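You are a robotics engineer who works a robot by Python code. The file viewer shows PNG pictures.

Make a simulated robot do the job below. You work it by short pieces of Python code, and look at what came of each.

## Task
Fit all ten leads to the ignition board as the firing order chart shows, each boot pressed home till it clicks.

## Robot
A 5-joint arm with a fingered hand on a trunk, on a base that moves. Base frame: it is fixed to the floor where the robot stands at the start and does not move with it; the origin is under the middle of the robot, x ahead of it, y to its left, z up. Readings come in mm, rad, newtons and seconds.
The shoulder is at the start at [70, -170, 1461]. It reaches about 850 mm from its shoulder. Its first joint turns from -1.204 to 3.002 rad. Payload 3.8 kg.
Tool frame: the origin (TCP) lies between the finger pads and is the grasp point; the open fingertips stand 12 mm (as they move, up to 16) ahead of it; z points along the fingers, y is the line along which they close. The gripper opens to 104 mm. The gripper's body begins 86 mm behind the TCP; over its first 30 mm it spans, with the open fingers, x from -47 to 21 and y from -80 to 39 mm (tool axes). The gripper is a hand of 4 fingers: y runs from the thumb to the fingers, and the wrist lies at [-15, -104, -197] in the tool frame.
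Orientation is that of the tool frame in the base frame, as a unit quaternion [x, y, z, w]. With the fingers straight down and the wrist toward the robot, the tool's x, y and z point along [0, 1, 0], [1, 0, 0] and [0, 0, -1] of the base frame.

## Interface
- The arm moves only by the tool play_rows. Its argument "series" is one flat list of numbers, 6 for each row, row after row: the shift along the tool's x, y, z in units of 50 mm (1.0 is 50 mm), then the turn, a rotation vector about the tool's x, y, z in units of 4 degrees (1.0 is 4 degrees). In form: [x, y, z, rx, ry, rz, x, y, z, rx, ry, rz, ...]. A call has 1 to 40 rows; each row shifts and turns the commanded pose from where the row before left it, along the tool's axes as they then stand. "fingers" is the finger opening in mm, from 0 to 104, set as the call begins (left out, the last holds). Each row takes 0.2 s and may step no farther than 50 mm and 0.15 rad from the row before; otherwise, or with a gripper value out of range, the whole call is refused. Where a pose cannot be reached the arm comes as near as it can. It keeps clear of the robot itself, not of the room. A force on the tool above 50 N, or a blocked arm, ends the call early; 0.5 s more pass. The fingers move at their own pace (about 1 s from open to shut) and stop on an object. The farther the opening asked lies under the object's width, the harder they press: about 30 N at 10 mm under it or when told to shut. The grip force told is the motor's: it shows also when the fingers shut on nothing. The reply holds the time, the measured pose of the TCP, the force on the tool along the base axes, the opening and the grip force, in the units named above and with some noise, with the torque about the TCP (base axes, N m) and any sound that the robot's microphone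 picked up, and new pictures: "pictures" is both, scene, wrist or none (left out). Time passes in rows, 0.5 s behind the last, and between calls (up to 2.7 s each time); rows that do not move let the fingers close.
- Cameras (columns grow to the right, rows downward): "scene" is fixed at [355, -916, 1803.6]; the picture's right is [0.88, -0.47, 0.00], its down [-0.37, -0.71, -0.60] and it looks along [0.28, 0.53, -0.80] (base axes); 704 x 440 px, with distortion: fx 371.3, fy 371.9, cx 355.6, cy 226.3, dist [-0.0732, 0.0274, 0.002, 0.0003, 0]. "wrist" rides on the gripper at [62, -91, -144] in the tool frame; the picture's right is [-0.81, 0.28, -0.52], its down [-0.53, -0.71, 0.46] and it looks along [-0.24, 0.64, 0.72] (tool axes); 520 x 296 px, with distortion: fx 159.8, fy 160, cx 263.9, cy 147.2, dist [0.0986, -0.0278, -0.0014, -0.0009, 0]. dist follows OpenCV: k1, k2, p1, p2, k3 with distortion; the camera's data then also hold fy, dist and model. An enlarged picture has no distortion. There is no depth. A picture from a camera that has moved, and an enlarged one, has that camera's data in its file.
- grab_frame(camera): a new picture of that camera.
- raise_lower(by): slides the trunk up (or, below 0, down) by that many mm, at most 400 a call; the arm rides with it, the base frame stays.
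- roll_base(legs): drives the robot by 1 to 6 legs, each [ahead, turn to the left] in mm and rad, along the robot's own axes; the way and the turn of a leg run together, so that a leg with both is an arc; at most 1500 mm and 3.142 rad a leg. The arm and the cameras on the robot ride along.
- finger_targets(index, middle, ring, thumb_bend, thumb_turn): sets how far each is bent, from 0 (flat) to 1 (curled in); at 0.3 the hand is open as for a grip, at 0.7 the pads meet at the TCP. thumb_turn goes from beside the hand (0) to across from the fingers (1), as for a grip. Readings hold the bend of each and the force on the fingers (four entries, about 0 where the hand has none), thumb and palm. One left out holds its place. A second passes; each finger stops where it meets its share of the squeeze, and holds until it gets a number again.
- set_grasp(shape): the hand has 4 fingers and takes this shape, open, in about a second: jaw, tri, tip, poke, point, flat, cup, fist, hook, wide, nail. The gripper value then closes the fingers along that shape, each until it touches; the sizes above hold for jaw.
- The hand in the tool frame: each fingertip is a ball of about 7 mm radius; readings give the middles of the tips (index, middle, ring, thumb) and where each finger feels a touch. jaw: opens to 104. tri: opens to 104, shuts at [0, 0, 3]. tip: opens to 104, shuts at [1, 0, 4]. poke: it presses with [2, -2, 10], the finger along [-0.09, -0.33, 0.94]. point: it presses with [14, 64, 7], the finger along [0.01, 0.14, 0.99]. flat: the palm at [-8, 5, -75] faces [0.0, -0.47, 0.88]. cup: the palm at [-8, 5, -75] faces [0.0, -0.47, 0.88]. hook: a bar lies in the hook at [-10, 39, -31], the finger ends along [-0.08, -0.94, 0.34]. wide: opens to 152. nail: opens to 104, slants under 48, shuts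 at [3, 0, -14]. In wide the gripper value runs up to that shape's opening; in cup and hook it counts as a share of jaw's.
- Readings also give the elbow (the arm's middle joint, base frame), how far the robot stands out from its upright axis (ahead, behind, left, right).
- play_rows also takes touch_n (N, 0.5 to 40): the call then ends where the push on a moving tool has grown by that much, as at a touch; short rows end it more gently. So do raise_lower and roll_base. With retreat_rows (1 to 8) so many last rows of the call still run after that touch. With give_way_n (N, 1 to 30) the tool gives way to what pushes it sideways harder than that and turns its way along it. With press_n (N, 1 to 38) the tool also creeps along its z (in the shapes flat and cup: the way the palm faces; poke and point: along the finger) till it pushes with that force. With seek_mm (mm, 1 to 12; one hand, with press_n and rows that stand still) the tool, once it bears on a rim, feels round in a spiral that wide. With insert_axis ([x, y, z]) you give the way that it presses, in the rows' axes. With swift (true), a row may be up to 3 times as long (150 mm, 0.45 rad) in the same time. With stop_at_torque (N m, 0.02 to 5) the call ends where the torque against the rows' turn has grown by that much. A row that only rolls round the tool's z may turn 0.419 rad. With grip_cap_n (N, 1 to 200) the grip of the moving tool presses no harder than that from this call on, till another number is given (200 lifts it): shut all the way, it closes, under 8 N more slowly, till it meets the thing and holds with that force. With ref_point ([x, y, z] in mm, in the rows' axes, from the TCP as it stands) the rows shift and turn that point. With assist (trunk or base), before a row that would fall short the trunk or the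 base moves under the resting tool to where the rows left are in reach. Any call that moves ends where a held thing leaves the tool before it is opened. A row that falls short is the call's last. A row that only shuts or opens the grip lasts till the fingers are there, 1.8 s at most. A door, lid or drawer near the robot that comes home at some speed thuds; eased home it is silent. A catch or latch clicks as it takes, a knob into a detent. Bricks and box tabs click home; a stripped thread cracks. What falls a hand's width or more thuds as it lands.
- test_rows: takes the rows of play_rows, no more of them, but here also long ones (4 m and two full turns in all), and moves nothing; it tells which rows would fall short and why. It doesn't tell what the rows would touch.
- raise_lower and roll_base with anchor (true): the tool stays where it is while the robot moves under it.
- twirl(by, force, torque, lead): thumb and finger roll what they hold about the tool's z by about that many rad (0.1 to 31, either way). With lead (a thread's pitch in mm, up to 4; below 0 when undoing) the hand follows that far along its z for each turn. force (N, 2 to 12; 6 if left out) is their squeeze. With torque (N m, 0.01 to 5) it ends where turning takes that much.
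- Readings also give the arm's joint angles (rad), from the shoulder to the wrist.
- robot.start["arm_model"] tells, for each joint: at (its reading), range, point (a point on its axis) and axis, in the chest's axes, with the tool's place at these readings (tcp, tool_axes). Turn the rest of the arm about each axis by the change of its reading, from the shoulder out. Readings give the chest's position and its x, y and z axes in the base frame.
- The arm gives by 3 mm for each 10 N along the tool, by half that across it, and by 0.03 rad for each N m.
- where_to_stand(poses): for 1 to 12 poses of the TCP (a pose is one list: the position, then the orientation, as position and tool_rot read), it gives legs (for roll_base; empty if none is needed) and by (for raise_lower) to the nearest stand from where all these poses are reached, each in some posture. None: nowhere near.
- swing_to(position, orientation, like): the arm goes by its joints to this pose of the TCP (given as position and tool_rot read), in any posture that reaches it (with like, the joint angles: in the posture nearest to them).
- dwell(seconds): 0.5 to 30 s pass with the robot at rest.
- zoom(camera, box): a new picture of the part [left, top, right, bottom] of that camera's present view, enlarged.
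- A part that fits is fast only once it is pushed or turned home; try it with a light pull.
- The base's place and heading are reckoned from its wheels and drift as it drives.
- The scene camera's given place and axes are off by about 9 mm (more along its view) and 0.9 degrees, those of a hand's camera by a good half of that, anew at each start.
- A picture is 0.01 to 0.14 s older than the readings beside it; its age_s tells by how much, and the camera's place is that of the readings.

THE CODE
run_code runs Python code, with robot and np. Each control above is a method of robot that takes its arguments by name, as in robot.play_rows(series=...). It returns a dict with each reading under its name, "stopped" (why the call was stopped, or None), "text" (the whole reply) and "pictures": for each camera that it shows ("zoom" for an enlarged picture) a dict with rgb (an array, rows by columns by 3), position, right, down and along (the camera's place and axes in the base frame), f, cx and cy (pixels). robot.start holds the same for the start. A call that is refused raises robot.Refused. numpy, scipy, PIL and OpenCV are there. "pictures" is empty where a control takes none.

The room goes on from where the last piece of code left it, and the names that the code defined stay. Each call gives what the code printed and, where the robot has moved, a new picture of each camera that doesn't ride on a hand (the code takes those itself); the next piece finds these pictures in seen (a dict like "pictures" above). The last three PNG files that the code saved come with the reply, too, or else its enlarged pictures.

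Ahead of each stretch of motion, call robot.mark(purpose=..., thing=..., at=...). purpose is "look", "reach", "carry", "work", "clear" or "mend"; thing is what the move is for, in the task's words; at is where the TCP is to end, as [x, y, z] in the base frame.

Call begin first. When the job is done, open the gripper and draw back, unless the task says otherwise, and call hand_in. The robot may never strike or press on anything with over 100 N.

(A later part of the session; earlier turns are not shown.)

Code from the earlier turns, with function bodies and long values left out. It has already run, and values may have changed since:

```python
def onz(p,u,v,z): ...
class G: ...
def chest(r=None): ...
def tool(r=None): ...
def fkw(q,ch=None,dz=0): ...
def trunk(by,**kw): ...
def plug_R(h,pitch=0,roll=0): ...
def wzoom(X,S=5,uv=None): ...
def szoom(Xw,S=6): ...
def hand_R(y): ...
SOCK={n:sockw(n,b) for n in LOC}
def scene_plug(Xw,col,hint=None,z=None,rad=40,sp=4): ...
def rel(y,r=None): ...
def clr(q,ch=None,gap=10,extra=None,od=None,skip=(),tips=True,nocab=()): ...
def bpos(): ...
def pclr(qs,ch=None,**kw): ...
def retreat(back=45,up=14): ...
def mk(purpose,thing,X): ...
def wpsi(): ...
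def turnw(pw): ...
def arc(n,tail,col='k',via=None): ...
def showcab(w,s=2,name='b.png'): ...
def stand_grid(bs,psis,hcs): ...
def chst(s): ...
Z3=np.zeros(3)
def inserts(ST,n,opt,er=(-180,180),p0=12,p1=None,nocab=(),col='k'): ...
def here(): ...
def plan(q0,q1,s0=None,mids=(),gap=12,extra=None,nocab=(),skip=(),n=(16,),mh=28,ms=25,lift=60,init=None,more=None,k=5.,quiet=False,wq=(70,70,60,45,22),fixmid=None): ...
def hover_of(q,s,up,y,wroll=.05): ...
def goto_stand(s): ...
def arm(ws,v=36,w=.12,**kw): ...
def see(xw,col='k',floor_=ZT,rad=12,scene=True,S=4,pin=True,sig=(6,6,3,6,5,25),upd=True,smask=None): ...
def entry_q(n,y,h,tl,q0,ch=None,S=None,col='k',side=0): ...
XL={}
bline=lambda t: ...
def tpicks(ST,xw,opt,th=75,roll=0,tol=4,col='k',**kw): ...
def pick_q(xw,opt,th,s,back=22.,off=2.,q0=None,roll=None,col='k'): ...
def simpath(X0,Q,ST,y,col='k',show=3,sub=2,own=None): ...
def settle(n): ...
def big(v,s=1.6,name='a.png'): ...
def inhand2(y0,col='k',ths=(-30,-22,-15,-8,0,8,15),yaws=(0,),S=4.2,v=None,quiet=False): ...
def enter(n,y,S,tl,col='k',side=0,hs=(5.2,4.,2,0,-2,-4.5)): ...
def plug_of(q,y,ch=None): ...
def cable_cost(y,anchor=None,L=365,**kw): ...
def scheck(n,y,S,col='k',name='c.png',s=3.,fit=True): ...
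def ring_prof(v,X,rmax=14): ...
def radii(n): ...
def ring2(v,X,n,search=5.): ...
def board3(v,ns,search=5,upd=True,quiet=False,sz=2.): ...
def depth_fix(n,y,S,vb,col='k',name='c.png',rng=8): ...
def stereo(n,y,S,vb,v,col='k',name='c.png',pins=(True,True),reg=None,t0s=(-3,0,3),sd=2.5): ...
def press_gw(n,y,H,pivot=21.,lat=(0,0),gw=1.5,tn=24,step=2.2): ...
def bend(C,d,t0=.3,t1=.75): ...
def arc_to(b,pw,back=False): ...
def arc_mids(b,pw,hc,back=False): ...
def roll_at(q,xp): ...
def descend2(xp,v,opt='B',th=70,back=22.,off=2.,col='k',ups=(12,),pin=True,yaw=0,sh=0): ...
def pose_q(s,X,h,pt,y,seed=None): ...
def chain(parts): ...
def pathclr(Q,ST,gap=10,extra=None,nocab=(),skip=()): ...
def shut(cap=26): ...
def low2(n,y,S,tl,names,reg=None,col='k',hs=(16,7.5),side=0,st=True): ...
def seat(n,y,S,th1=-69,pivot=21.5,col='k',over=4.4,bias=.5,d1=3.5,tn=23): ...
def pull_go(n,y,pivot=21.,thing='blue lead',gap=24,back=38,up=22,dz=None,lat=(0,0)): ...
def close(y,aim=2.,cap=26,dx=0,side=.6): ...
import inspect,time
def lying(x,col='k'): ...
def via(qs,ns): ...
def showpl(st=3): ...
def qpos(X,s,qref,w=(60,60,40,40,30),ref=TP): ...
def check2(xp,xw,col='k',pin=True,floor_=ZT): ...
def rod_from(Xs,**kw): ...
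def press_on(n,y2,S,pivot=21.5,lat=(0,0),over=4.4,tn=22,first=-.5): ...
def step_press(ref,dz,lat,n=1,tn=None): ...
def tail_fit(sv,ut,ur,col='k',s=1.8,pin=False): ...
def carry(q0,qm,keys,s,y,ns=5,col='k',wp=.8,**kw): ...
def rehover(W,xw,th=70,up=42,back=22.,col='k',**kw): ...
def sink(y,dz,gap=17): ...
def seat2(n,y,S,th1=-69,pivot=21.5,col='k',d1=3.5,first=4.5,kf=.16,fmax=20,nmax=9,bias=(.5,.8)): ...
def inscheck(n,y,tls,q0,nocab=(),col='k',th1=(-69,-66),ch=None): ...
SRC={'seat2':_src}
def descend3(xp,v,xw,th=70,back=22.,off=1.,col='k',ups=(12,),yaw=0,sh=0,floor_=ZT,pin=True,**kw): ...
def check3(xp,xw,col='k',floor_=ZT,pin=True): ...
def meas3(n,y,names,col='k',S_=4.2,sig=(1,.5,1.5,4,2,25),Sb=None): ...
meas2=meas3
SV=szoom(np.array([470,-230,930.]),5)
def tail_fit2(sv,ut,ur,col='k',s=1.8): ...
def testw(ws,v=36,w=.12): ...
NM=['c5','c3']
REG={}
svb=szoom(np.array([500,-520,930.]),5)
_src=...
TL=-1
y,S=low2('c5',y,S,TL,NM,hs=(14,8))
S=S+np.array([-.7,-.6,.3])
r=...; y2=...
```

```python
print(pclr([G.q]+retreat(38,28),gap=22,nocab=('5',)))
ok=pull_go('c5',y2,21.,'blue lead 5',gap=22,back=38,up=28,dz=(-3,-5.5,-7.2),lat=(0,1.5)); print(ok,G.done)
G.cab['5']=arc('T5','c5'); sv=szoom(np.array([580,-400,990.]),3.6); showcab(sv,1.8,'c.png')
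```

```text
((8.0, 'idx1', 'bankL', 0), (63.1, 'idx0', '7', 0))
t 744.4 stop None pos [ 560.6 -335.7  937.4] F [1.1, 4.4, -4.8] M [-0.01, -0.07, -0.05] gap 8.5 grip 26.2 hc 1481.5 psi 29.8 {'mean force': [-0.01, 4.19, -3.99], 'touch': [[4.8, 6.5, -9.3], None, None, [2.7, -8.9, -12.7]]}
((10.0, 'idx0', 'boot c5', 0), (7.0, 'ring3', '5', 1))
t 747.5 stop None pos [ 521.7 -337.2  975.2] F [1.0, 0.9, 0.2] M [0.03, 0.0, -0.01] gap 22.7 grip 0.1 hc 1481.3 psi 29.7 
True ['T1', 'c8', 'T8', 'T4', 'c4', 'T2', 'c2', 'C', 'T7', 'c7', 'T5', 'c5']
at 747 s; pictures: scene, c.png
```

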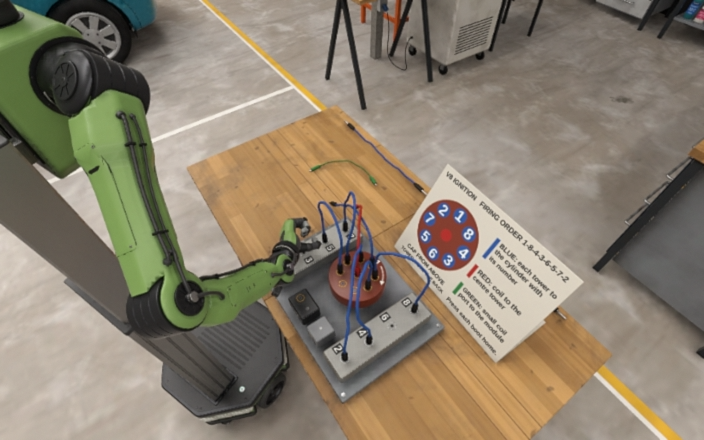

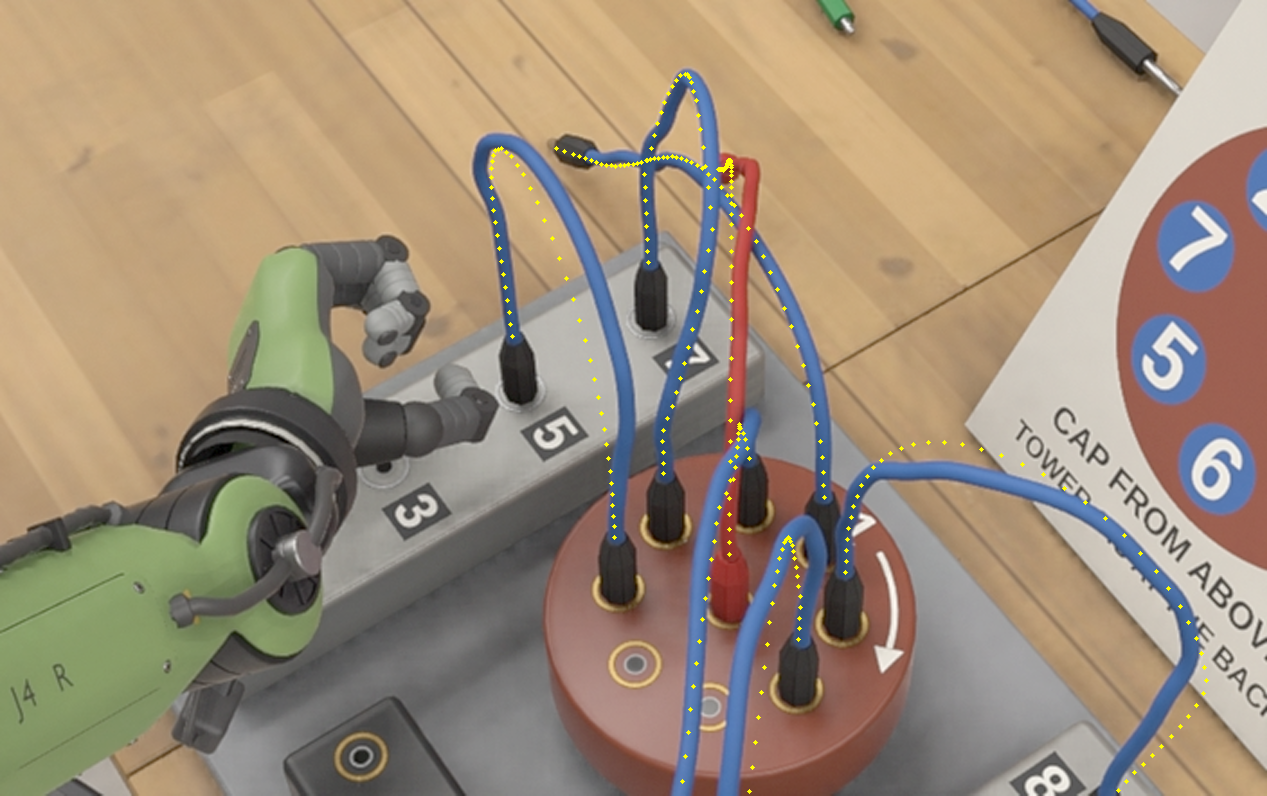

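```python
t=np.linspace(0,1,len(G.cab['5'])); G.cab['5']=G.cab['5']+np.interp(t,[0,.08,.3,.5,.7,1],[0,0,1,.5,0,0])[:,None]*np.array([12,-6,0.])
b=here()[:2]; XL['B7']=scene_plug(XL['B7'][:2],'k',hint=98); XL['B7r']=scene_plug(XL['B7r'][:2],'k',hint=-86,rad=20); print(b)
for bb in (b,bline(170),bline(220)):
  ST=stand_grid([bb],range(20,124,3),(1080,1120,1160,1200,1250,1300))
  for th in (66,72,78,84):
    L_=tpicks(ST,XL['B7'],'B',th,0,7); L_.sort(key=lambda t:(abs(t[1]['roll'])>3,t[0][2]))
    print(bb.round(),th,len(L_),[(int(s[2]),int(s[3]),a['roll'],round(float(a['q'][2]),2)) for s,a in L_[:7]])
```

```text
scene plug [889.91 181.07 867.27  97.68  -1.18   0.05] 1.1 (98, 0.04)
scene plug [ 947.22 -253.27  867.28  -86.01   -5.35    2.7 ] 1.1 (102, 0.24)
[  94.74 -175.3 ]
[  95. -175.] 66 2 [(110, 1250, 1, 0.44), (101, 1250, 5, 0.74)]
[  95. -175.] 72 1 [(41, 1080, 5, 0.44)]
[  95. -175.] 78 3 [(50, 1080, 3, 0.63), (50, 1120, 3, 0.58), (53, 1200, 6, 0.55)]
[  95. -175.] 84 4 [(59, 1200, 2, 0.49), (59, 1080, 6, 0.88), (59, 1120, 6, 0.84), (59, 1160, 5, 0.74)]
[  82. -121.] 66 5 [(98, 1250, 1, 0.67), (101, 1250, 0, 0.57), (104, 1250, -1, 0.47), (107, 1250, 0, 0.36), (95, 1250, 4, 0.76)]
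[  82. -121.] 72 1 [(110, 1250, 1, 0.42)]
[  82. -121.] 78 3 [(41, 1080, 3, 0.54), (41, 1120, 3, 0.45), (44, 1200, 7, 0.45)]
[  82. -121.] 84 4 [(50, 1080, 2, 0.73), (50, 1120, 3, 0.72), (50, 1160, 2, 0.59), (53, 1200, 7, 0.73)]
[ 76. -72.] 66 6 [(92, 1250, 0, 0.72), (95, 1250, -2, 0.62), (98, 1250, -2, 0.53), (101, 1250, -2, 0.43), (89, 1250, 4, 0.82), (98, 1300, 7, 0.45)]
[ 76. -72.] 72 2 [(107, 1250, -1, 0.36), (89, 1250, 5, 0.9)]
[ 76. -72.] 78 1 [(32, 1080, 4, 0.42)]
[ 76. -72.] 84 3 [(44, 1160, 7, 0.78), (44, 1200, 5, 0.6), (47, 1250, 7, 0.53)]
at 747 s; pictures: 1625_zoom.png, 1626_zoom.png
```

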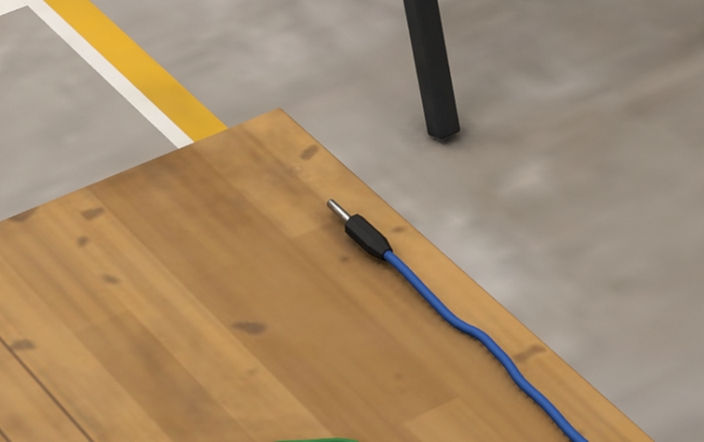

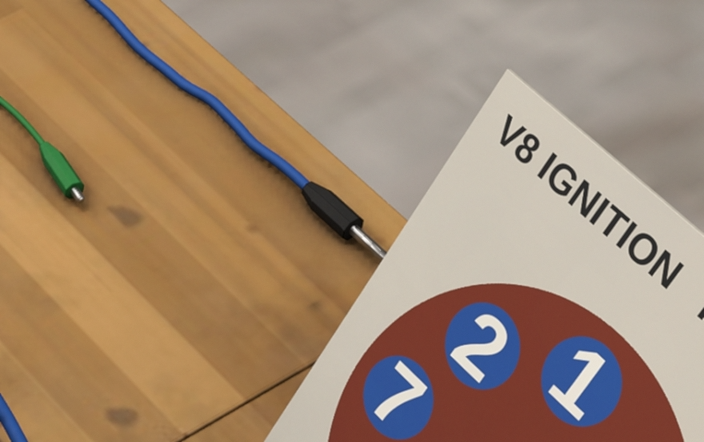

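```python
for th in (77,79,81):
    L_=tpicks(stand_grid([b],range(44,60,1),(1100,1130,1160)),XL['B7'],'B',th,0,2); print(th,[(int(s[2]),int(s[3]),a['roll'],round(float(a['q'][2]),2),a['soft'][0]) for s,a in L_])
ST=stand_grid([b],range(0,41,5),(1437,1481))
for n in ('T3','c3'):
  for p1 in ((22,) if n=='T3' else (22,27)):
    for s,l in zip(ST,inserts(ST,n,'B',(-70,70),p0=p1-2,p1=p1)):
        for a in l: print(n,p1,s[2:].round(),a['e'],a['q'].round(2),a['hard'],a['soft'])
```

```text
77 [(48, 1100, 1, 0.44, 135.8)]
79 [(51, 1100, 1, 0.58, 123.1), (51, 1130, 1, 0.49, 142.3)]
81 [(54, 1100, 2, 0.68, 113.6), (54, 1130, 2, 0.63, 128.9), (54, 1160, 0, 0.44, 162.5)]
T3 22 [   0. 1437.] -38 [-0.35  0.48  1.7  -0.07 -0.86] (-7.7, 'idx3', 'boot T5') (-0.4, 'mid4', '5')
T3 22 [   0. 1481.] -39 [-0.3   0.39  1.52  0.05 -0.94] (-9.1, 'idx3', 'boot T5') (-2.3, 'idx3', '5')
T3 22 [   5. 1437.] -27 [-0.46  0.65  1.65  0.11 -0.73] (-4.4, 'idx2', 'boot T5') (4.3, 'idx2', '5')
T3 22 [   5. 1481.] -31 [-0.38  0.52  1.49  0.17 -0.82] (-4.1, 'idx2', 'boot T5') (1.4, 'idx2', '5')
T3 22 [  10. 1437.] -14 [-0.56  0.81  1.54  0.37 -0.63] (-0.9, 'idx2', 'boot T5') (6.6, 'idx2', '5')
T3 22 [  10. 1481.] -22 [-0.47  0.64  1.42  0.35 -0.73] (-3.0, 'idx2', 'boot T5') (6.7, 'idx2', '5')
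T3 22 [  15. 1437.] -2 [-0.63  0.91  1.4   0.65 -0.6 ] (-1.5, 'idx2', 'boot T5') (6.7, 'palm3', '2')
T3 22 [  15. 1481.] -12 [-0.54  0.74  1.32  0.56 -0.68] (-1.8, 'idx2', 'boot T5') (6.7, 'idx2', '5')
T3 22 [  20. 1437.] 8 [-0.68  0.96  1.25  0.88 -0.6 ] (4.1, 'idx2', 'boot T5') (-9.6, 'palm3', '2')
T3 22 [  20. 1481.] -3 [-0.59  0.8   1.19  0.77 -0.66] (-1.7, 'idx2', 'boot T5') (10.5, 'palm3', '2')
T3 22 [  25. 1437.] 16 [-0.72  0.97  1.1   1.08 -0.62] (2.2, 'cam', 'boot c2') (-21.4, 'palm3', '2')
T3 22 [  25. 1481.] 5 [-0.63  0.83  1.04  0.97 -0.66] (2.2, 'idx2', 'boot T5') (-2.7, 'palm3', '2')
T3 22 [  30. 1437.] 21 [-0.75  0.96  0.95  1.25 -0.65] (-6.4, 'cam', 'boot c2') (-27.0, 'palm3', '2')
T3 22 [  30. 1481.] 11 [-0.65  0.83  0.89  1.14 -0.67] (6.6, 'idx2', 'boot T5') (-12.9, 'palm3', '2')
T3 22 [  35. 1437.] 26 [-0.76  0.94  0.8   1.4  -0.67] (-4.3, 'cam', 'boot c2') (-34.0, 'flange', '2')
T3 22 [  35. 1481.] 16 [-0.65  0.81  0.72  1.31 -0.68] (1.9, 'cam', 'boot c2') (-19.9, 'palm3', '2')
T3 22 [  40. 1437.] 29 [-0.75  0.9   0.64  1.54 -0.69] (0.7, 'cam', 'boot c2') (-34.8, 'flange', '2')
T3 22 [  40. 1481.] 19 [-0.63  0.78  0.52  1.47 -0.69] (-3.4, 'cam', 'boot c2') (-23.8, 'palm3', '2')
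c3 22 [   0. 1437.] -41 [-0.51 -0.13  1.81 -0.04 -1.45] (12.0, 'idx1', 'bankL') (42.6, 'idx1', '5')
c3 22 [   0. 1481.] -40 [-0.45 -0.1   1.62  0.1  -1.43] (12.0, 'idx1', 'bankL') (43.0, 'idx1', '5')
c3 22 [   5. 1437.] -34 [-0.55  0.    1.84 -0.03 -1.33] (12.0, 'idx1', 'bankL') (46.2, 'idx1', '5')
c3 22 [   5. 1481.] -34 [-0.49  0.    1.65  0.11 -1.33] (12.0, 'idx1', 'bankL') (46.2, 'idx1', '5')
c3 22 [  10. 1437.] -27 [-0.6   0.15  1.85  0.02 -1.21] (12.0, 'idx1', 'bankL') (50.6, 'idx1', '5')
c3 22 [  10. 1481.] -28 [-0.54  0.11  1.66  0.15 -1.23] (12.0, 'idx1', 'bankL') (49.8, 'idx1', '5')
c3 22 [  15. 1437.] -18 [-0.67  0.3   1.84  0.1  -1.09] (12.1, 'idx1', 'bankL') (56.3, 'idx1', '5')
c3 22 [  15. 1481.] -20 [-0.6   0.22  1.65  0.21 -1.14] (12.1, 'idx1', 'bankL') (54.2, 'idx1', '5')
c3 22 [  20. 1437.] -7 [-0.74  0.45  1.8   0.24 -0.99] (12.1, 'idx1', 'bankL') (61.6, 'idx0', '5')
c3 22 [  20. 1481.] -12 [-0.65  0.33  1.63  0.31 -1.06] (12.1, 'idx1', 'bankL') (59.2, 'idx1', '5')
c3 22 [  25. 1437.] 4 [-0.81  0.6   1.74  0.4  -0.91] (12.1, 'idx1', 'bankL') (63.4, 'th0', '5')
c3 22 [  25. 1481.] -3 [-0.71  0.44  1.58  0.43 -0.99] (12.1, 'idx1', 'bankL') (63.0, 'idx0', '5')
c3 22 [  30. 1437.] 15 [-0.87  0.7   1.65  0.58 -0.88] (12.0, 'idx1', 'bankL') (59.6, 'th0', '5')
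c3 22 [  30. 1481.] 6 [-0.76  0.52  1.52  0.56 -0.94] (12.1, 'idx1', 'bankL') (63.7, 'th0', '5')
c3 22 [  35. 1437.] 25 [-0.92  0.77  1.55  0.75 -0.87] (0.2, 'cam', 'coil') (54.5, 'th1', '5')
c3 22 [  35. 1481.] 14 [-0.81  0.59  1.44  0.7  -0.92] (12.0, 'idx1', 'bankL') (61.3, 'th0', '5')
c3 22 [  40. 1437.] 33 [-0.96  0.81  1.46  0.9  -0.88] (-5.5, 'cam', 'coil') (37.0, 'wrist', '2')
c3 22 [  40. 1481.] 22 [-0.85  0.63  1.35  0.84 -0.91] (6.4, 'cam', 'coil') (58.0, 'th1', '5')
c3 27 [   0. 1437.] -41 [-0.5  -0.12  1.87 -0.16 -1.39] (12.3, 'idx1', 'bankL') (42.5, 'idx1', '5')
c3 27 [   0. 1481.] -41 [-0.45 -0.1   1.68 -0.02 -1.37] (12.3, 'idx1', 'bankL') (42.8, 'idx1', '5')
c3 27 [   5. 1437.] -35 [-0.55  0.01  1.89 -0.15 -1.26] (12.3, 'idx1', 'bankL') (45.7, 'idx1', '5')
c3 27 [   5. 1481.] -35 [-0.5   0.01  1.7  -0.01 -1.27] (12.3, 'idx1', 'bankL') (45.7, 'idx1', '5')
c3 27 [  10. 1437.] -28 [-0.6   0.15  1.91 -0.1  -1.14] (12.3, 'idx1', 'bankL') (49.7, 'idx1', '5')
c3 27 [  10. 1481.] -29 [-0.55  0.12  1.72  0.03 -1.16] (12.3, 'idx1', 'bankL') (49.1, 'idx1', '5')
c3 27 [  15. 1437.] -20 [-0.67  0.31  1.9  -0.02 -1.02] (12.3, 'idx1', 'bankL') (55.3, 'idx1', '5')
c3 27 [  15. 1481.] -22 [-0.6   0.23  1.72  0.09 -1.07] (12.3, 'idx1', 'bankL') (53.3, 'idx1', '5')
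c3 27 [  20. 1437.] -9 [-0.75  0.47  1.86  0.12 -0.91] (12.3, 'idx1', 'bankL') (60.7, 'idx1', '5')
c3 27 [  20. 1481.] -14 [-0.66  0.35  1.69  0.19 -0.98] (12.3, 'idx1', 'bankL') (58.4, 'idx1', '5')
c3 27 [  25. 1437.] 3 [-0.82  0.63  1.8   0.29 -0.83] (12.3, 'idx1', 'bankL') (63.2, 'th0', '5')
c3 27 [  25. 1481.] -5 [-0.73  0.46  1.65  0.31 -0.91] (12.3, 'idx1', 'bankL') (62.2, 'idx0', '5')
c3 27 [  30. 1437.] 15 [-0.89  0.75  1.7   0.49 -0.8 ] (12.3, 'idx1', 'bankL') (58.8, 'th1', '5')
c3 27 [  30. 1481.] 4 [-0.79  0.55  1.59  0.45 -0.86] (12.3, 'idx1', 'bankL') (63.7, 'th0', '5')
c3 27 [  35. 1437.] 25 [-0.95  0.82  1.61  0.67 -0.8 ] (10.9, 'cam', 'coil') (53.2, 'th1', '5')
c3 27 [  35. 1481.] 13 [-0.84  0.62  1.51  0.6  -0.84] (12.3, 'idx1', 'bankL') (61.0, 'th0', '5')
c3 27 [  40. 1481.] 22 [-0.88  0.67  1.42  0.74 -0.84] (12.3, 'idx1', 'bankL') (57.3, 'th1', '5')
at 747 s; pictures: none, as the robot has not moved
```

```python
s0=here(); SP=np.r_[b,53.,1115.]; s1=np.r_[b,53.,s0[3]]
qg,yg,ro=pick_q(XL['B7'],'B',80.5,SP); qh=hover_of(qg,SP,42,yg); print(qg,ro,qh,clr(qh,chst(SP),26,od=Z3)); res=[]
for n in ((3,16),(7,12),(14,5)):
    qm0=G.q+(qh-G.q)*n[0]/19
    W=plan(G.q,qh,mids=[s1],n=n,gap=26,mh=45,ms=40,lift=0,init=via([G.q,qm0,qh],n)); res.append((G.pl['cost'],W,dict(G.pl)))
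res.sort(key=lambda t:t[0]); W=res[0][1]; G.pl=res[0][2]; showpl(2); print(pathclr(*chain([(qh,s1,SP)]),gap=26))
```

```text
[ 1.18  0.39  0.54 -1.09  0.54] 0.17550027990355468 [ 1.12  0.41  0.78 -1.21  0.54] ((39.1, 'th1', 'table'), (117.8, 'elbow', '1'))
cost 7560 hard 40 th0 @1 soft 39 th0 @1 top 1262 len 652
cost 7811 hard 39 th0 @1 soft 38 th0 @1 top 1262 len 625
cost 7974 hard 40 th1 @1 soft 38 th0 @1 top 1262 len 620
[  30. 1481.] [ 531. -328.  976.] [ 0.85  0.14 -0.5 ] [-0.8   0.73  1.71  0.36 -0.68]
[  30. 1481.] [ 501. -288.  989.] [ 0.72  0.14 -0.68] [-0.85  0.7   1.89  0.19 -0.38]
[  32. 1481.] [ 481. -259.  993.] [ 0.61  0.17 -0.77] [-0.88  0.67  1.98  0.1  -0.21]
[  37. 1481.] [ 486. -227.  993.] [ 0.59  0.22 -0.77] [-0.88  0.67  1.98  0.1  -0.21]
[  41. 1481.] [ 489. -195.  993.] [ 0.57  0.27 -0.77] [-0.88  0.67  1.98  0.1  -0.21]
[  46. 1481.] [ 490. -163.  993.] [ 0.55  0.32 -0.77] [-0.88  0.67  1.98  0.1  -0.21]
[  51. 1481.] [ 487. -131.  993.] [ 0.52  0.36 -0.77] [-0.88  0.67  1.98  0.1  -0.21]
[  53. 1481.] [ 521.  -86. 1002.] [ 0.55  0.34 -0.76] [-0.77  0.66  1.99 -0.03 -0.19]
[  53. 1481.] [ 591.  -37. 1027.] [ 0.62  0.25 -0.74] [-0.54  0.63  1.98 -0.27 -0.13]
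[  53. 1481.] [ 657.    3. 1057.] [ 0.64  0.15 -0.75] [-0.3   0.59  1.94 -0.5  -0.07]
[  53. 1481.] [ 717.   37. 1090.] [ 0.61  0.07 -0.79] [-0.06  0.54  1.85 -0.72  0.01]
[  53. 1481.] [ 770.   67. 1124.] [ 0.53  0.01 -0.85] [ 0.2   0.49  1.71 -0.92  0.09]
[  53. 1481.] [ 815.   95. 1160.] [ 0.4  -0.01 -0.92] [ 0.46  0.45  1.52 -1.08  0.19]
[  53. 1481.] [ 853.  121. 1198.] [ 0.25  0.02 -0.97] [ 0.73  0.43  1.26 -1.19  0.31]
[  53. 1481.] [ 883.  143. 1240.] [ 0.1   0.12 -0.99] [ 0.99  0.41  0.95 -1.23  0.45]
[  53. 1481.] [ 895.  152. 1262.] [ 0.04  0.19 -0.98] [ 1.12  0.41  0.78 -1.21  0.54]
hard 39 th1 @14 soft 64 elbow @0
at 747 s; pictures: none, as the robot has not moved
```

```python
import inspect
from PIL import Image
p=robot.grab_frame(camera='scene')['pictures']['scene']
Image.fromarray(p['rgb']).resize((1408,880),Image.LANCZOS).save('a.png')
print(here(),G.q.round(2)); print(np.array(W[0]).round(2)); print(np.array(W[1]).round(2))
```

```text
[  94.74 -175.3    29.77 1481.3 ] [-0.8   0.73  1.71  0.36 -0.68]
[[-0.83  0.72  1.8   0.28 -0.55]
 [-0.85  0.7   1.89  0.19 -0.38]
 [-0.88  0.67  1.98  0.1  -0.21]]
[[-0.77  0.66  1.99 -0.03 -0.19]
 [-0.65  0.64  1.99 -0.15 -0.16]
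 [-0.54  0.63  1.98 -0.27 -0.13]
 [-0.42  0.61  1.96 -0.39 -0.1 ]
 [-0.3   0.59  1.94 -0.5  -0.07]
 [-0.18  0.56  1.9  -0.61 -0.03]
 [-0.06  0.54  1.85 -0.72  0.01]
 [ 0.07  0.52  1.79 -0.82  0.05]
 [ 0.2   0.49  1.71 -0.92  0.09]
 [ 0.33  0.47  1.62 -1.01  0.14]
 [ 0.46  0.45  1.52 -1.08  0.19]
 [ 0.6   0.44  1.39 -1.15  0.25]
 [ 0.73  0.43  1.26 -1.19  0.31]
 [ 0.86  0.42  1.11 -1.22  0.37]
 [ 0.99  0.41  0.95 -1.23  0.45]
 [ 1.12  0.41  0.78 -1.21  0.54]]
at 747 s; pictures: a.png
```

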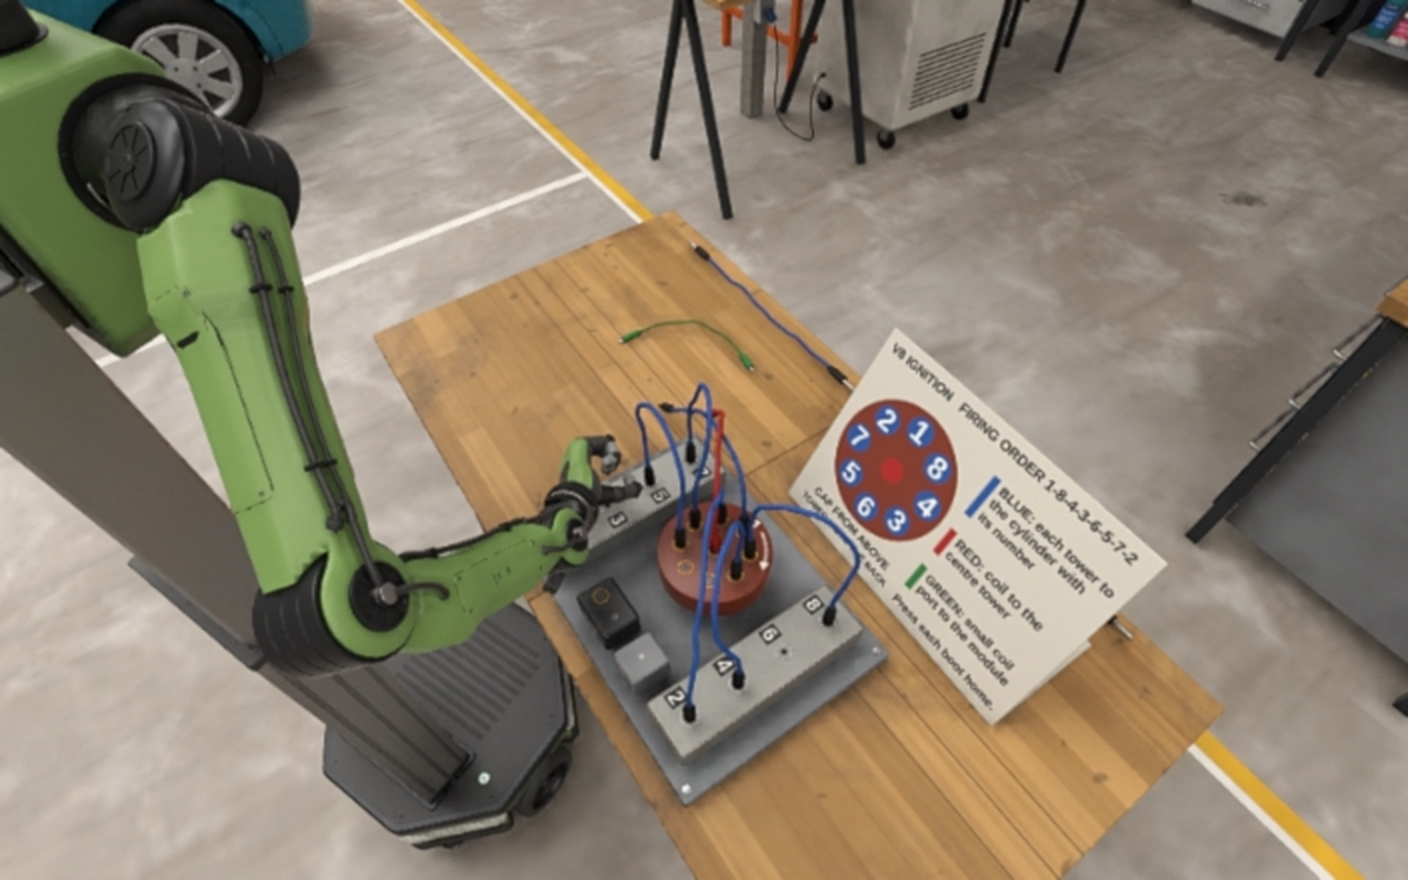

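```python
mk('reach','blue lead for cylinder 3',XL['B7'][:3])
r=arm(list(W[0]),fingers=26); print(r['stopped'])
goto_stand(s1); print(here())
r=arm(list(W[1])); print(r['stopped'])
r=trunk(1115-chest()[0][2]); print(r['stopped'],here(),tool()[0])
xp,v=see(XL['B7'])
```

```text
t 749.3 stop None pos [ 470.1 -282.4  992.8] F [0.7, 0.1, -0.6] M [-0.02, 0.02, -0.01] gap 26.5 grip 0.0 hc 1481.3 psi 29.7 
None
t 751.0 stop None pos [ 477.2 -124.3  993.2] F [0.4, -0.4, -0.6] M [-0.02, 0.03, -0.02] gap 26.5 grip 0.1 hc 1481.3 psi 53.1 
[  94.54 -177.1    52.78 1481.3 ]
t 755.5 stop None pos [ 886.   144.5 1261.4] F [-0.9, -0.1, 0.1] M [-0.03, 0.01, -0.03] gap 26.5 grip 0.0 hc 1481.1 psi 53.0 
None
t 760.2 stop None pos [886.  143.3 897. ] F [-0.8, -0.1, 0.3] M [0.03, -0.02, -0.02] gap 26.5 grip 0.0 hc 1116.4 psi 53.0 
None [  95.44 -176.51   52.74 1116.4 ] [886.  143.3 897. ]
fit [883.81 174.45 869.06  97.46  -1.31  -2.03] sd [0.2 0.1 0.4 0.5 0.8 1.4] shift [] [137] 0.23
fit [883.82 174.44 869.04  97.43  -1.22  -1.7 ] sd [0.2 0.1 0.4 0.5 0.8 1.1] shift [-0.05 -0.32 -0.67] [137, 98] 0.11
moved [ 4.3 -2.2  1.8 -0.6 -0.  -1.8]
at 760 s; pictures: scene, a.png
```

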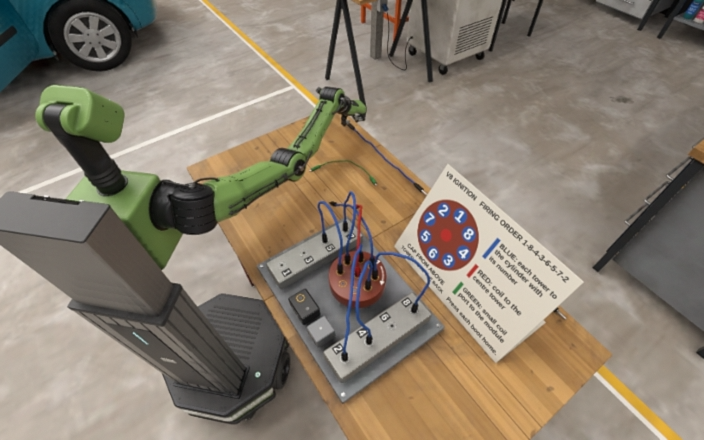

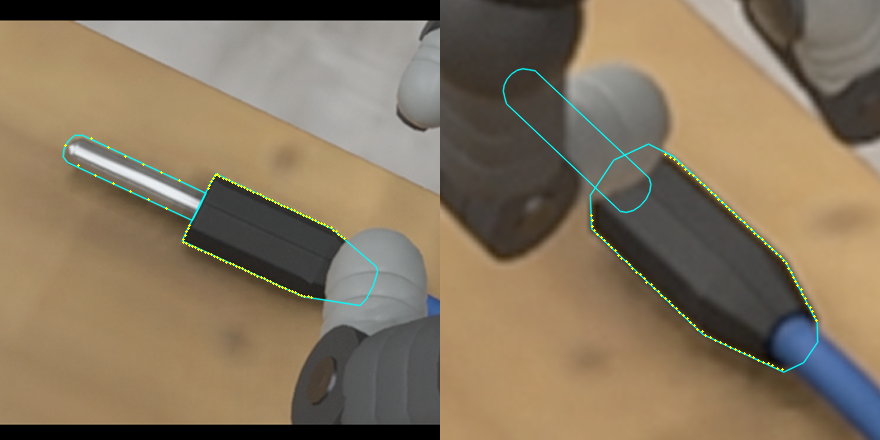

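```python
x,y=descend3(xp,v,XL['B7'],th=80,off=1.)
```

```text
[ 1.2   0.39  0.5  -1.07  0.54] roll -0.0 ((0.5, 'idx1', 'table'), (140.2, 'elbow', '1'))
t 761.9 stop None pos [885.8 155.3 855.6] F [0.2, -0.8, 0.3] M [-0.04, 0.02, -0.01] gap 26.5 grip 0.1 hc 1116.4 psi 53.0 
[0.0, 0.0, 0.0, 0.0, 0.0, 0.0]
fit [881.62 174.59 868.68  97.2   -0.    -0.89] sd [0.2 0.1 0.3 0.4 0.5 0.6] shift [ 1.28 -0.38  0.26] [130, 69] 0.18
[ 21.65  -0.48  -9.9  -78.77   0.59   0.  ]
   index back 19.2 boot outward by 0.6 side 21.9
   middle back 37.7 boot outward by 30.4 side -3.7
   thumb back 20.7 boot outward by 1.5 side -20.7
at 762 s; pictures: scene, c.png
```

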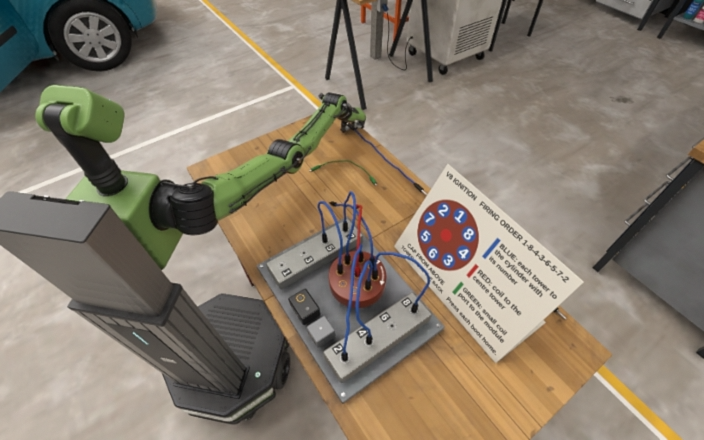

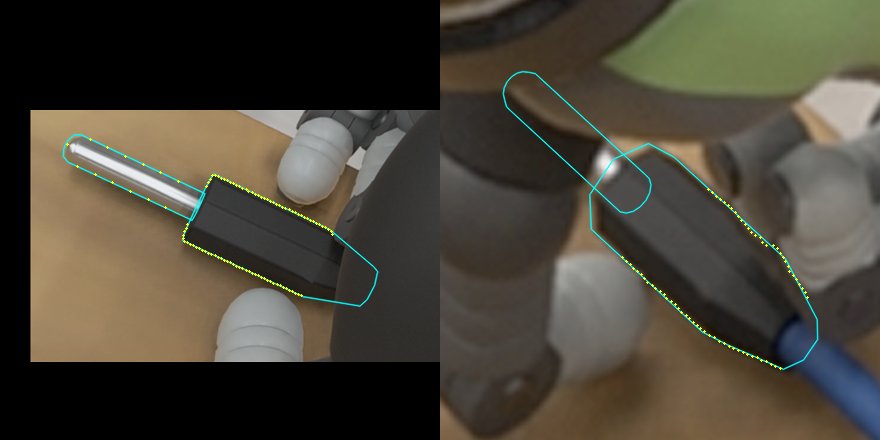

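```python
r=close(y,aim=0.,dx=-1.3)
y=inhand2(y,ths=(-8,0,8)); rel(y); print(r['finger_gap'],r['grip_force'] if 'grip_force' in r else r.keys())
```

```text
t 763.4 stop None pos [886.9 152.7 854.8] F [-0.6, 0.5, 0.5] M [-0.02, 0.0, 0.02] gap 10.3 grip 25.9 hc 1116.4 psi 53.0 {'mean force': [-0.12, -0.22, 0.16], 'touch': [[4.4, 7.3, -14.2], None, None, [3.0, -7.8, -14.6]]}
   [22.3, 0.1, 0.0, 0.0, 22.1, 0.0] [[3.9, 10.9, -14.1], [-9.2, -2.5, -51.6], [-25.1, -7.7, -59.2], [2.2, -13.1, -16.0]] [0.74, 0.96, 0.98, 0.5, 1.0]
in hand [ 23.   -2.2 -10.4 -79.3  -4.  -10.8] ([83], 0.23)
   index back 20.3 boot outward by 0.1 side 11.7
   middle back 39.2 boot outward by 34.4 side -3.0
   thumb back 20.7 boot outward by 1.6 side -12.3
10.3 dict_keys(['stopped', 'text', 'time_s', 'position', 'tool_rot', 'wrist_force', 'mean force', 'moment', 'finger_gap', 'finger_force', 'shape', 'bend', 'finger forces', 'fingertips', 'touch', 'joint angles', 'elbow', "joints allow a turn about the tool's z of", 'trunk travel left (down, up)', 'robot x, y, heading', 'stands out', 'chest position', 'chest axes', 'pictures'])
at 763 s; pictures: scene, a.png
```

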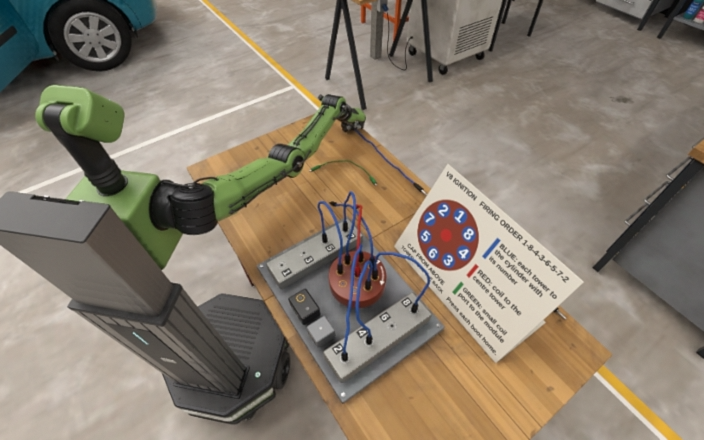

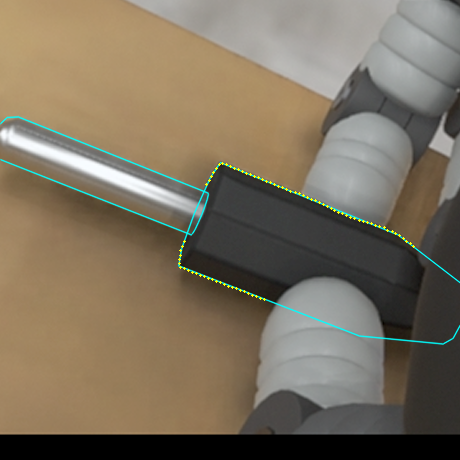

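```python
b=bpos(); sA=np.r_[b,wpsi(),1481.]; sB=np.r_[b,29.,1481.]
print(G.od)
for ps in (22,26,29,33):
    s=np.r_[b,ps,1481.]
    o=inserts(np.array([s]),'c3','B')[0]; print(ps,[(d['q'].round(2),d['e'],d['hard'],d['soft']) for d in o])
    o=inserts(np.array([s]),'T3','B')[0]; print('  T3',[(d['q'].round(2),d['e'],d['hard'],d['soft']) for d in o])
print(XL['B7'],[k_ for k_ in XL])
```

```text
[ 5.71  8.58 -2.23]
22 [(array([-0.67,  0.37,  1.61,  0.34, -1.03]), -9, (12.1, 'idx1', 'bankL'), (60.9, 'idx1', '5'))]
  T3 [(array([-0.6 ,  0.81,  1.13,  0.84, -0.65]), 0, (-0.5, 'idx2', 'boot T5'), (10.5, 'palm3', '2'))]
26 [(array([-0.72,  0.45,  1.57,  0.44, -0.98]), -2, (12.1, 'idx1', 'bankL'), (63.5, 'idx0', '5'))]
  T3 [(array([-0.63,  0.83,  1.02,  0.99, -0.66]), 6, (2.9, 'idx2', 'boot T5'), (0.2, 'palm3', '2'))]
29 [(array([-0.75,  0.51,  1.53,  0.53, -0.95]), 4, (12.1, 'idx1', 'bankL'), (64.4, 'th0', '5'))]
  T3 [(array([-0.64,  0.83,  0.93,  1.1 , -0.66]), 10, (-3.7, 'cam', 'boot c2'), (-6.2, 'palm3', '2'))]
33 [(array([-0.79,  0.56,  1.47,  0.64, -0.93]), 11, (12.1, 'idx1', 'bankL'), (62.9, 'th0', '5'))]
  T3 [(array([-0.65,  0.82,  0.8 ,  1.24, -0.67]), 14, (-8.7, 'cam', 'boot c2'), (-13.0, 'palm3', '2'))]
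[889.91 181.07 867.27  97.68  -1.18   0.05] ['B4', 'B5', 'B6', 'B7', 'B1f', 'B1n', 'Rn', 'Rf', 'Gl', 'Gr', 'B7r', 'B6r', 'B5r', 'B8r', 'B8l']
at 763 s; pictures: none, as the robot has not moved
```

```python
sB=np.r_[b,26.5,1481.]
q0=G.q.copy(); print(plug_of(q0,y,chst(sA)).round())
qh3,e=entry_q('c3',y,22,-10,[-.72,.45,1.57,.44,-.98],ch=chst(sB)); print(qh3.round(2),e)
L_=pose_q(sA,(555,117,1205),305,70,y,seed=qh3); print([q.round(2) for q in L_])
for X,h,pt in (((555,117,1205),305,70),((540,80,1200),310,72),((530,40,1190),315,75)):
    for q in pose_q(sA,X,h,pt,y,seed=qh3)[:1]: print(q.round(2),plug_of(q,y,chst(sB)).round(),clr(q,chst(sB)))
```

```text
[ 887.  179. 1233.  101.   -0.  -12.]
[-0.8   0.65  1.64  0.58 -0.83] 6.823663956789657
[array([-0.09, -0.07,  2.29, -0.86, -1.8 ])]
[-0.09 -0.07  2.29 -0.86 -1.8 ] [ 637. -119. 1205.  -81.   70.  -85.] ((201.8, 'elbow', 'bankL'), (173.3, 'cam', '5'))
[-0.24 -0.02  2.38 -0.75 -1.73] [ 607. -146. 1200.  -76.   72.  -78.] ((223.3, 'elbow', 'bankL'), (164.4, 'cam', '5'))
at 763 s; pictures: none, as the robot has not moved
```

```python
qm=pose_q(sA,(545,100,1210),302,68,y,seed=qh3)[0]; print(qm.round(2),plug_of(qm,y,chst(sB)).round())
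Q1=carry(q0,qm,[((860,200,1262),105,10),((790,200,1272),140,25),((680,170,1255),215,50)],sA,y)
for q in Q1[::2]: print(plug_of(q,y,chst(sA))[:5].round(),q.round(2))
testw(Q1[1:])
```

```text
[-0.12 -0.07  2.37 -0.94 -1.83] [ 621. -130. 1210.  -84.   68.  -88.]
cost 3688 hard 196 elbow @19 soft 64 elbow @1 top 1271 len 378
[ 887.  179. 1233.  101.   -0.] [ 1.15  0.39  0.58 -1.08  0.55]
[ 858.  195. 1257.  111.    5.] [ 1.12  0.36  0.76 -1.22  0.39]
[ 826.  201. 1269.  124.   14.] [ 1.07  0.32  0.94 -1.33  0.14]
[ 793.  201. 1272.  139.   25.] [ 1.01  0.29  1.11 -1.41 -0.14]
[ 760.  196. 1270.  158.   36.] [ 0.93  0.25  1.28 -1.48 -0.46]
[ 729.  187. 1265. -177.   46.] [ 0.84  0.2   1.46 -1.55 -0.81]
[ 697.  176. 1258. -155.   52.] [ 0.73  0.17  1.66 -1.59 -1.07]
[ 662.  163. 1250. -142.   58.] [ 0.58  0.13  1.88 -1.56 -1.21]
[ 625.  146. 1239. -126.   65.] [ 0.38  0.1   2.09 -1.44 -1.34]
[ 586.  125. 1225.  -93.   71.] [ 0.14  0.04  2.27 -1.22 -1.55]
[ 545.  100. 1210.  -58.   68.] [-0.12 -0.07  2.37 -0.94 -1.83]
24 every row is in reach
fingertips at the last pose, as now bent (base frame): [[531.0, 109.0, 860.0], [500.0, 89.0, 880.0], [493.0, 89.0, 897.0], [537.0, 88.0, 869.0]]
at 763 s; pictures: scene
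```

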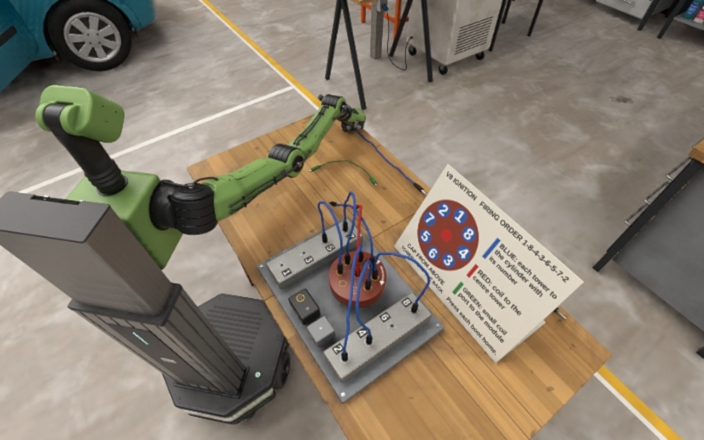

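```python
Q2=carry(qm,qh3,[((575,-185,1120),292,75),((510,-300,1030),300,82)],sB,y)
for q in Q2[::2]: print(plug_of(q,y,chst(sB))[:5].round(),q.round(2))
# whole path for the rod model
xl=XL['B7']; xr=XL['B7r']; al=plug_R(*xl[3:5])[:,0]; ar=plug_R(*xr[3:5])[:,0]
X0=np.array([xl[:3]-40*al,[905,60,864],[925,-80,864],xr[:3]-40*ar,xr[:3]+27*ar])
hs_=np.linspace(1116.4,1481,9); QQ=[q0]*9+list(Q1[1:])+[qm]*6+list(Q2[1:]); SS=[np.r_[sA[:3],h] for h in hs_]+[sA]*(len(Q1)-1)+[sA+(sB-sA)*t for t in np.arange(1,7)/6]+[sB]*(len(Q2)-1)
G.lying=True; out=simpath(X0,np.array(QQ),np.array(SS),y); X=settle('c3')
```

```text
cost 3213 hard 35 plug @14 soft 31 th1 @11 top 1230 len 356
[ 621. -130. 1210.  -84.   68.] [-0.12 -0.07  2.37 -0.94 -1.83]
[ 603. -152. 1170.  -80.   73.] [-0.29  0.01  2.32 -0.66 -1.68]
[ 583. -177. 1134.  -71.   76.] [-0.44  0.13  2.25 -0.39 -1.53]
[ 563. -205. 1102.  -60.   77.] [-0.57  0.3   2.17 -0.14 -1.39]
[ 540. -238. 1074.  -54.   75.] [-0.68  0.47  2.07  0.1  -1.29]
[ 518. -271. 1046.  -54.   76.] [-0.77  0.6   1.95  0.3  -1.22]
[ 503. -304. 1017.  -68.   80.] [-0.81  0.66  1.83  0.46 -1.1 ]
[ 492. -332.  985. -139.   83.] [-0.81  0.66  1.7   0.55 -0.93]
 0.0 plug [887. 179. 869. 101.  -0.] tail [ 952. -289.  868.] pitch -2 cab (225, 'r') hand 23 ring2 chart 92
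 3.0 plug [ 887.  179. 1005.  101.   -0.] tail [ 949. -260.  862.] pitch 9 cab (225, 'r') hand 25 ring2 chart 120
 6.0 plug [ 887.  179. 1142.  101.   -0.] tail [ 940. -177.  862.] pitch 39 cab (226, 'r') hand 26 ring2 chart 203
 9.0 plug [ 873.  188. 1247.  106.    2.] tail [921.   9. 870.] pitch 83 cab (301, 'r') hand 28 ring2 chart 389
12.0 plug [ 826.  201. 1269.  124.   14.] tail [928.  47. 912.] pitch 85 cab (337, 'r') hand 29 ring2 chart 427
15.0 plug [ 776.  199. 1272.  148.   30.] tail [942.  94. 945.] pitch 84 cab (388, 'r') hand 29 ring2 chart 475
18.0 plug [ 729.  187. 1265. -177.   46.] tail [931. 196. 968.] pitch 83 cab (466, '1') hand 29 ring2 chart 578
21.0 plug [ 680.  169. 1255. -147.   55.] tail [852. 279. 975.] pitch 83 cab (497, '1') hand 27 ring2 chart 615
24.0 plug [ 625.  146. 1239. -126.   65.] tail [746. 310. 979.] pitch 82 cab (494, '1') hand 26 ring2 chart 619
27.0 plug [ 565.  113. 1217.  -73.   70.] tail [506. 307. 966.] pitch 82 cab (487, '5') hand 18 ring3 chart 622
30.0 plug [ 582.   27. 1210.  -67.   68.] tail [502. 214. 955.] pitch 82 cab (407, '5') hand 15 ring2 chart 543
33.0 plug [ 616.  -90. 1210.  -80.   68.] tail [580. 110. 955.] pitch 82 cab (294, '1') hand 15 ring2 chart 434
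36.0 plug [ 603. -152. 1170.  -80.   73.] tail [569.  47. 924.] pitch 82 cab (228, '7') hand 14 ring2 chart 385
39.0 plug [ 573. -190. 1118.  -65.   77.] tail [490.  -7. 878.] pitch 81 cab (167, '5') hand 12 ring2 chart 363
42.0 plug [ 540. -238. 1074.  -54.   75.] tail [441. -29. 862.] pitch 77 cab (107, '5') hand 15 ring2 chart 346
45.0 plug [ 509. -288. 1032.  -58.   78.] tail [440. -27. 862.] pitch 67 cab (67, '5') hand 17 ring2 chart 330
48.0 plug [ 492. -332.  985. -139.   83.] tail [440. -26. 862.] pitch 50 cab (59, '5') hand 20 ring2 chart 302
49.0 plug [ 486. -344.  969. -173.   80.] tail [441. -26. 862.] pitch 42 cab (54, '5') hand 20 ring2 chart 293
tail [440. -22. 862.] rear [447. -66. 912.] top 1040.0 [('1', np.float64(161.0)), ('8', np.float64(218.0)), ('4', np.float64(216.0)), ('2', np.float64(164.0)), ('r', np.float64(169.0)), ('7', np.float64(134.0)), ('5', np.float64(71.0))]
at 763 s; pictures: none, as the robot has not moved
```

```python
mk('carry','blue lead to cylinder 3',fkw(qh3,chst(sB))[0])
r=trunk(1481-chest()[0][2]); assert not r['stopped']
r=arm(list(Q1[1:]),v=30); assert not r['stopped']
turnw(26.5); print(here())
y=inhand2(y,ths=(-15,-8,0,8,15)); rel(y)
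```

```text
t 768.4 stop None pos [ 886.7  154.7 1218.3] F [0.2, 0.1, -0.7] M [0.02, 0.01, -0.05] gap 8.4 grip 26.5 hc 1479.3 psi 53.0 {'touch': [[4.2, 7.2, -13.1], None, None, [3.5, -9.4, -13.5]]}
t 773.7 stop None pos [ 551.6  105.3 1228.2] F [1.1, -0.4, 0.2] M [-0.03, 0.02, 0.03] gap 8.4 grip 26.3 hc 1479.6 psi 53.0 {'touch': [[1.1, 5.2, -12.4], None, None, [4.1, -9.7, -13.8]]}
t 775.7 stop None pos [ 632.6 -131.1 1228.2] F [0.0, -0.1, -0.3] M [-0.01, -0.02, -0.06] gap 8.4 grip 25.8 hc 1479.2 psi 26.5 {'touch': [[1.8, 6.4, -10.6], None, None, [3.7, -8.9, -14.0]]}
[  92.   -177.21   26.71 1479.2 ]
in hand [ 23.4  -2.3  -9.8 -82.3  -3.1 -14.2] ([81], 0.1)
   index back 21.5 boot outward by 0.9 side 10.9
   middle back 37.7 boot outward by 43.5 side -1.7
   thumb back 19.3 boot outward by 2.9 side -11.6
at 776 s; pictures: scene, a.png
```

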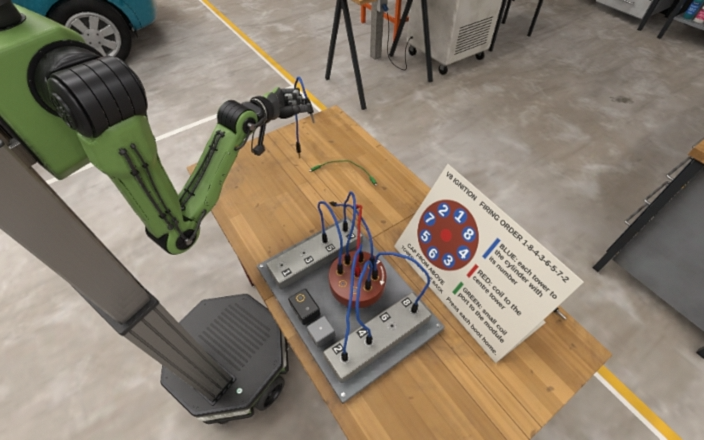

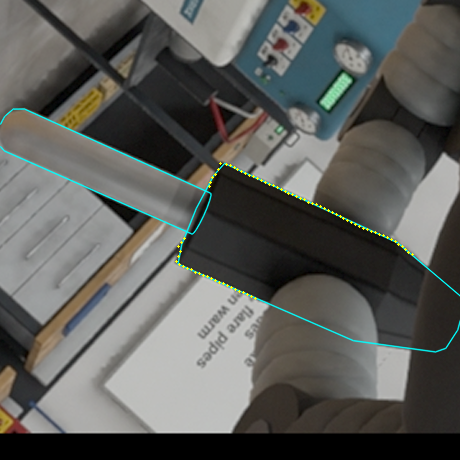

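```python
qh,e=entry_q('c3',y,22,-12,qh3); print(qh.round(2),e)
inscheck('c3',y,(-12,),qh)
Q2b=Q2+np.linspace(0,1,len(Q2))[:,None]**2*(qh-Q2[-1])
r=arm(list(Q2b[1:]),v=24,still=1); assert not r['stopped']
y=inhand2(y,ths=(-15,-8,0,8,15)); rel(y)
y,S=meas2('c3',y,['c3','c1','c5'] if False else ['c3','c1']); big(G.vb,1.6,'c.png')
```

```text
[-0.78  0.64  1.66  0.55 -0.86] 6.65509227059011
-12 [(22, 7, (43.0, 'cam', 'coil')), (7.5, 4, (36.0, 'cam', 'coil')), (-4.5, 1, (33.0, 'cam', 'coil'))]
-69 [(-12, 1, ((30.9, 'th1', 'bankL'), (60.8, 'idx0', '5'))), (-20, 0, ((22.9, 'th1', 'bankL'), (60.6, 'idx0', '5'))), (-30, -2, ((12.9, 'th1', 'bankL'), (61.7, 'idx0', '5')))]
-66 [(-12, 1, ((30.9, 'th1', 'bankL'), (60.6, 'idx0', '5'))), (-20, -1, ((22.9, 'th1', 'bankL'), (60.4, 'idx0', '5'))), (-30, -2, ((12.9, 'th1', 'bankL'), (61.5, 'idx0', '5')))]
t 783.8 stop None pos [ 505.4 -345.   986.9] F [-0.5, -0.2, -0.3] M [-0.02, -0.01, -0.02] gap 7.6 grip 26.4 hc 1480.0 psi 26.5 {'touch': [[1.1, 7.3, -11.0], None, None, [4.2, -9.4, -11.4]]}
in hand [ 22.4  -3.5  -6.  -74.6  -7.4 -13.8] ([86], 0.19)
   index back 21.9 boot outward by 1.6 side 11.5
   middle back 43.1 boot outward by 41.7 side -4.0
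   thumb back 20.7 boot outward by 3.1 side -12.1
board [-1.7  3.6  0.3  0.3 -2.9  1.4] [('c3', np.float64(0.31), np.float64(-1.0), 0.1), ('c1', np.float64(0.34), np.float64(0.5), 0.0)]
y [ 22.5  -3.2  -6.2 -75.4  -6.7 -15.2] [85] 0.15 ball-S [ 9.9 -5.9 19.8] dir [-0.08 -0.07 -0.99] Sz 1.3
at 786 s; pictures: scene, a.png, c.png
```

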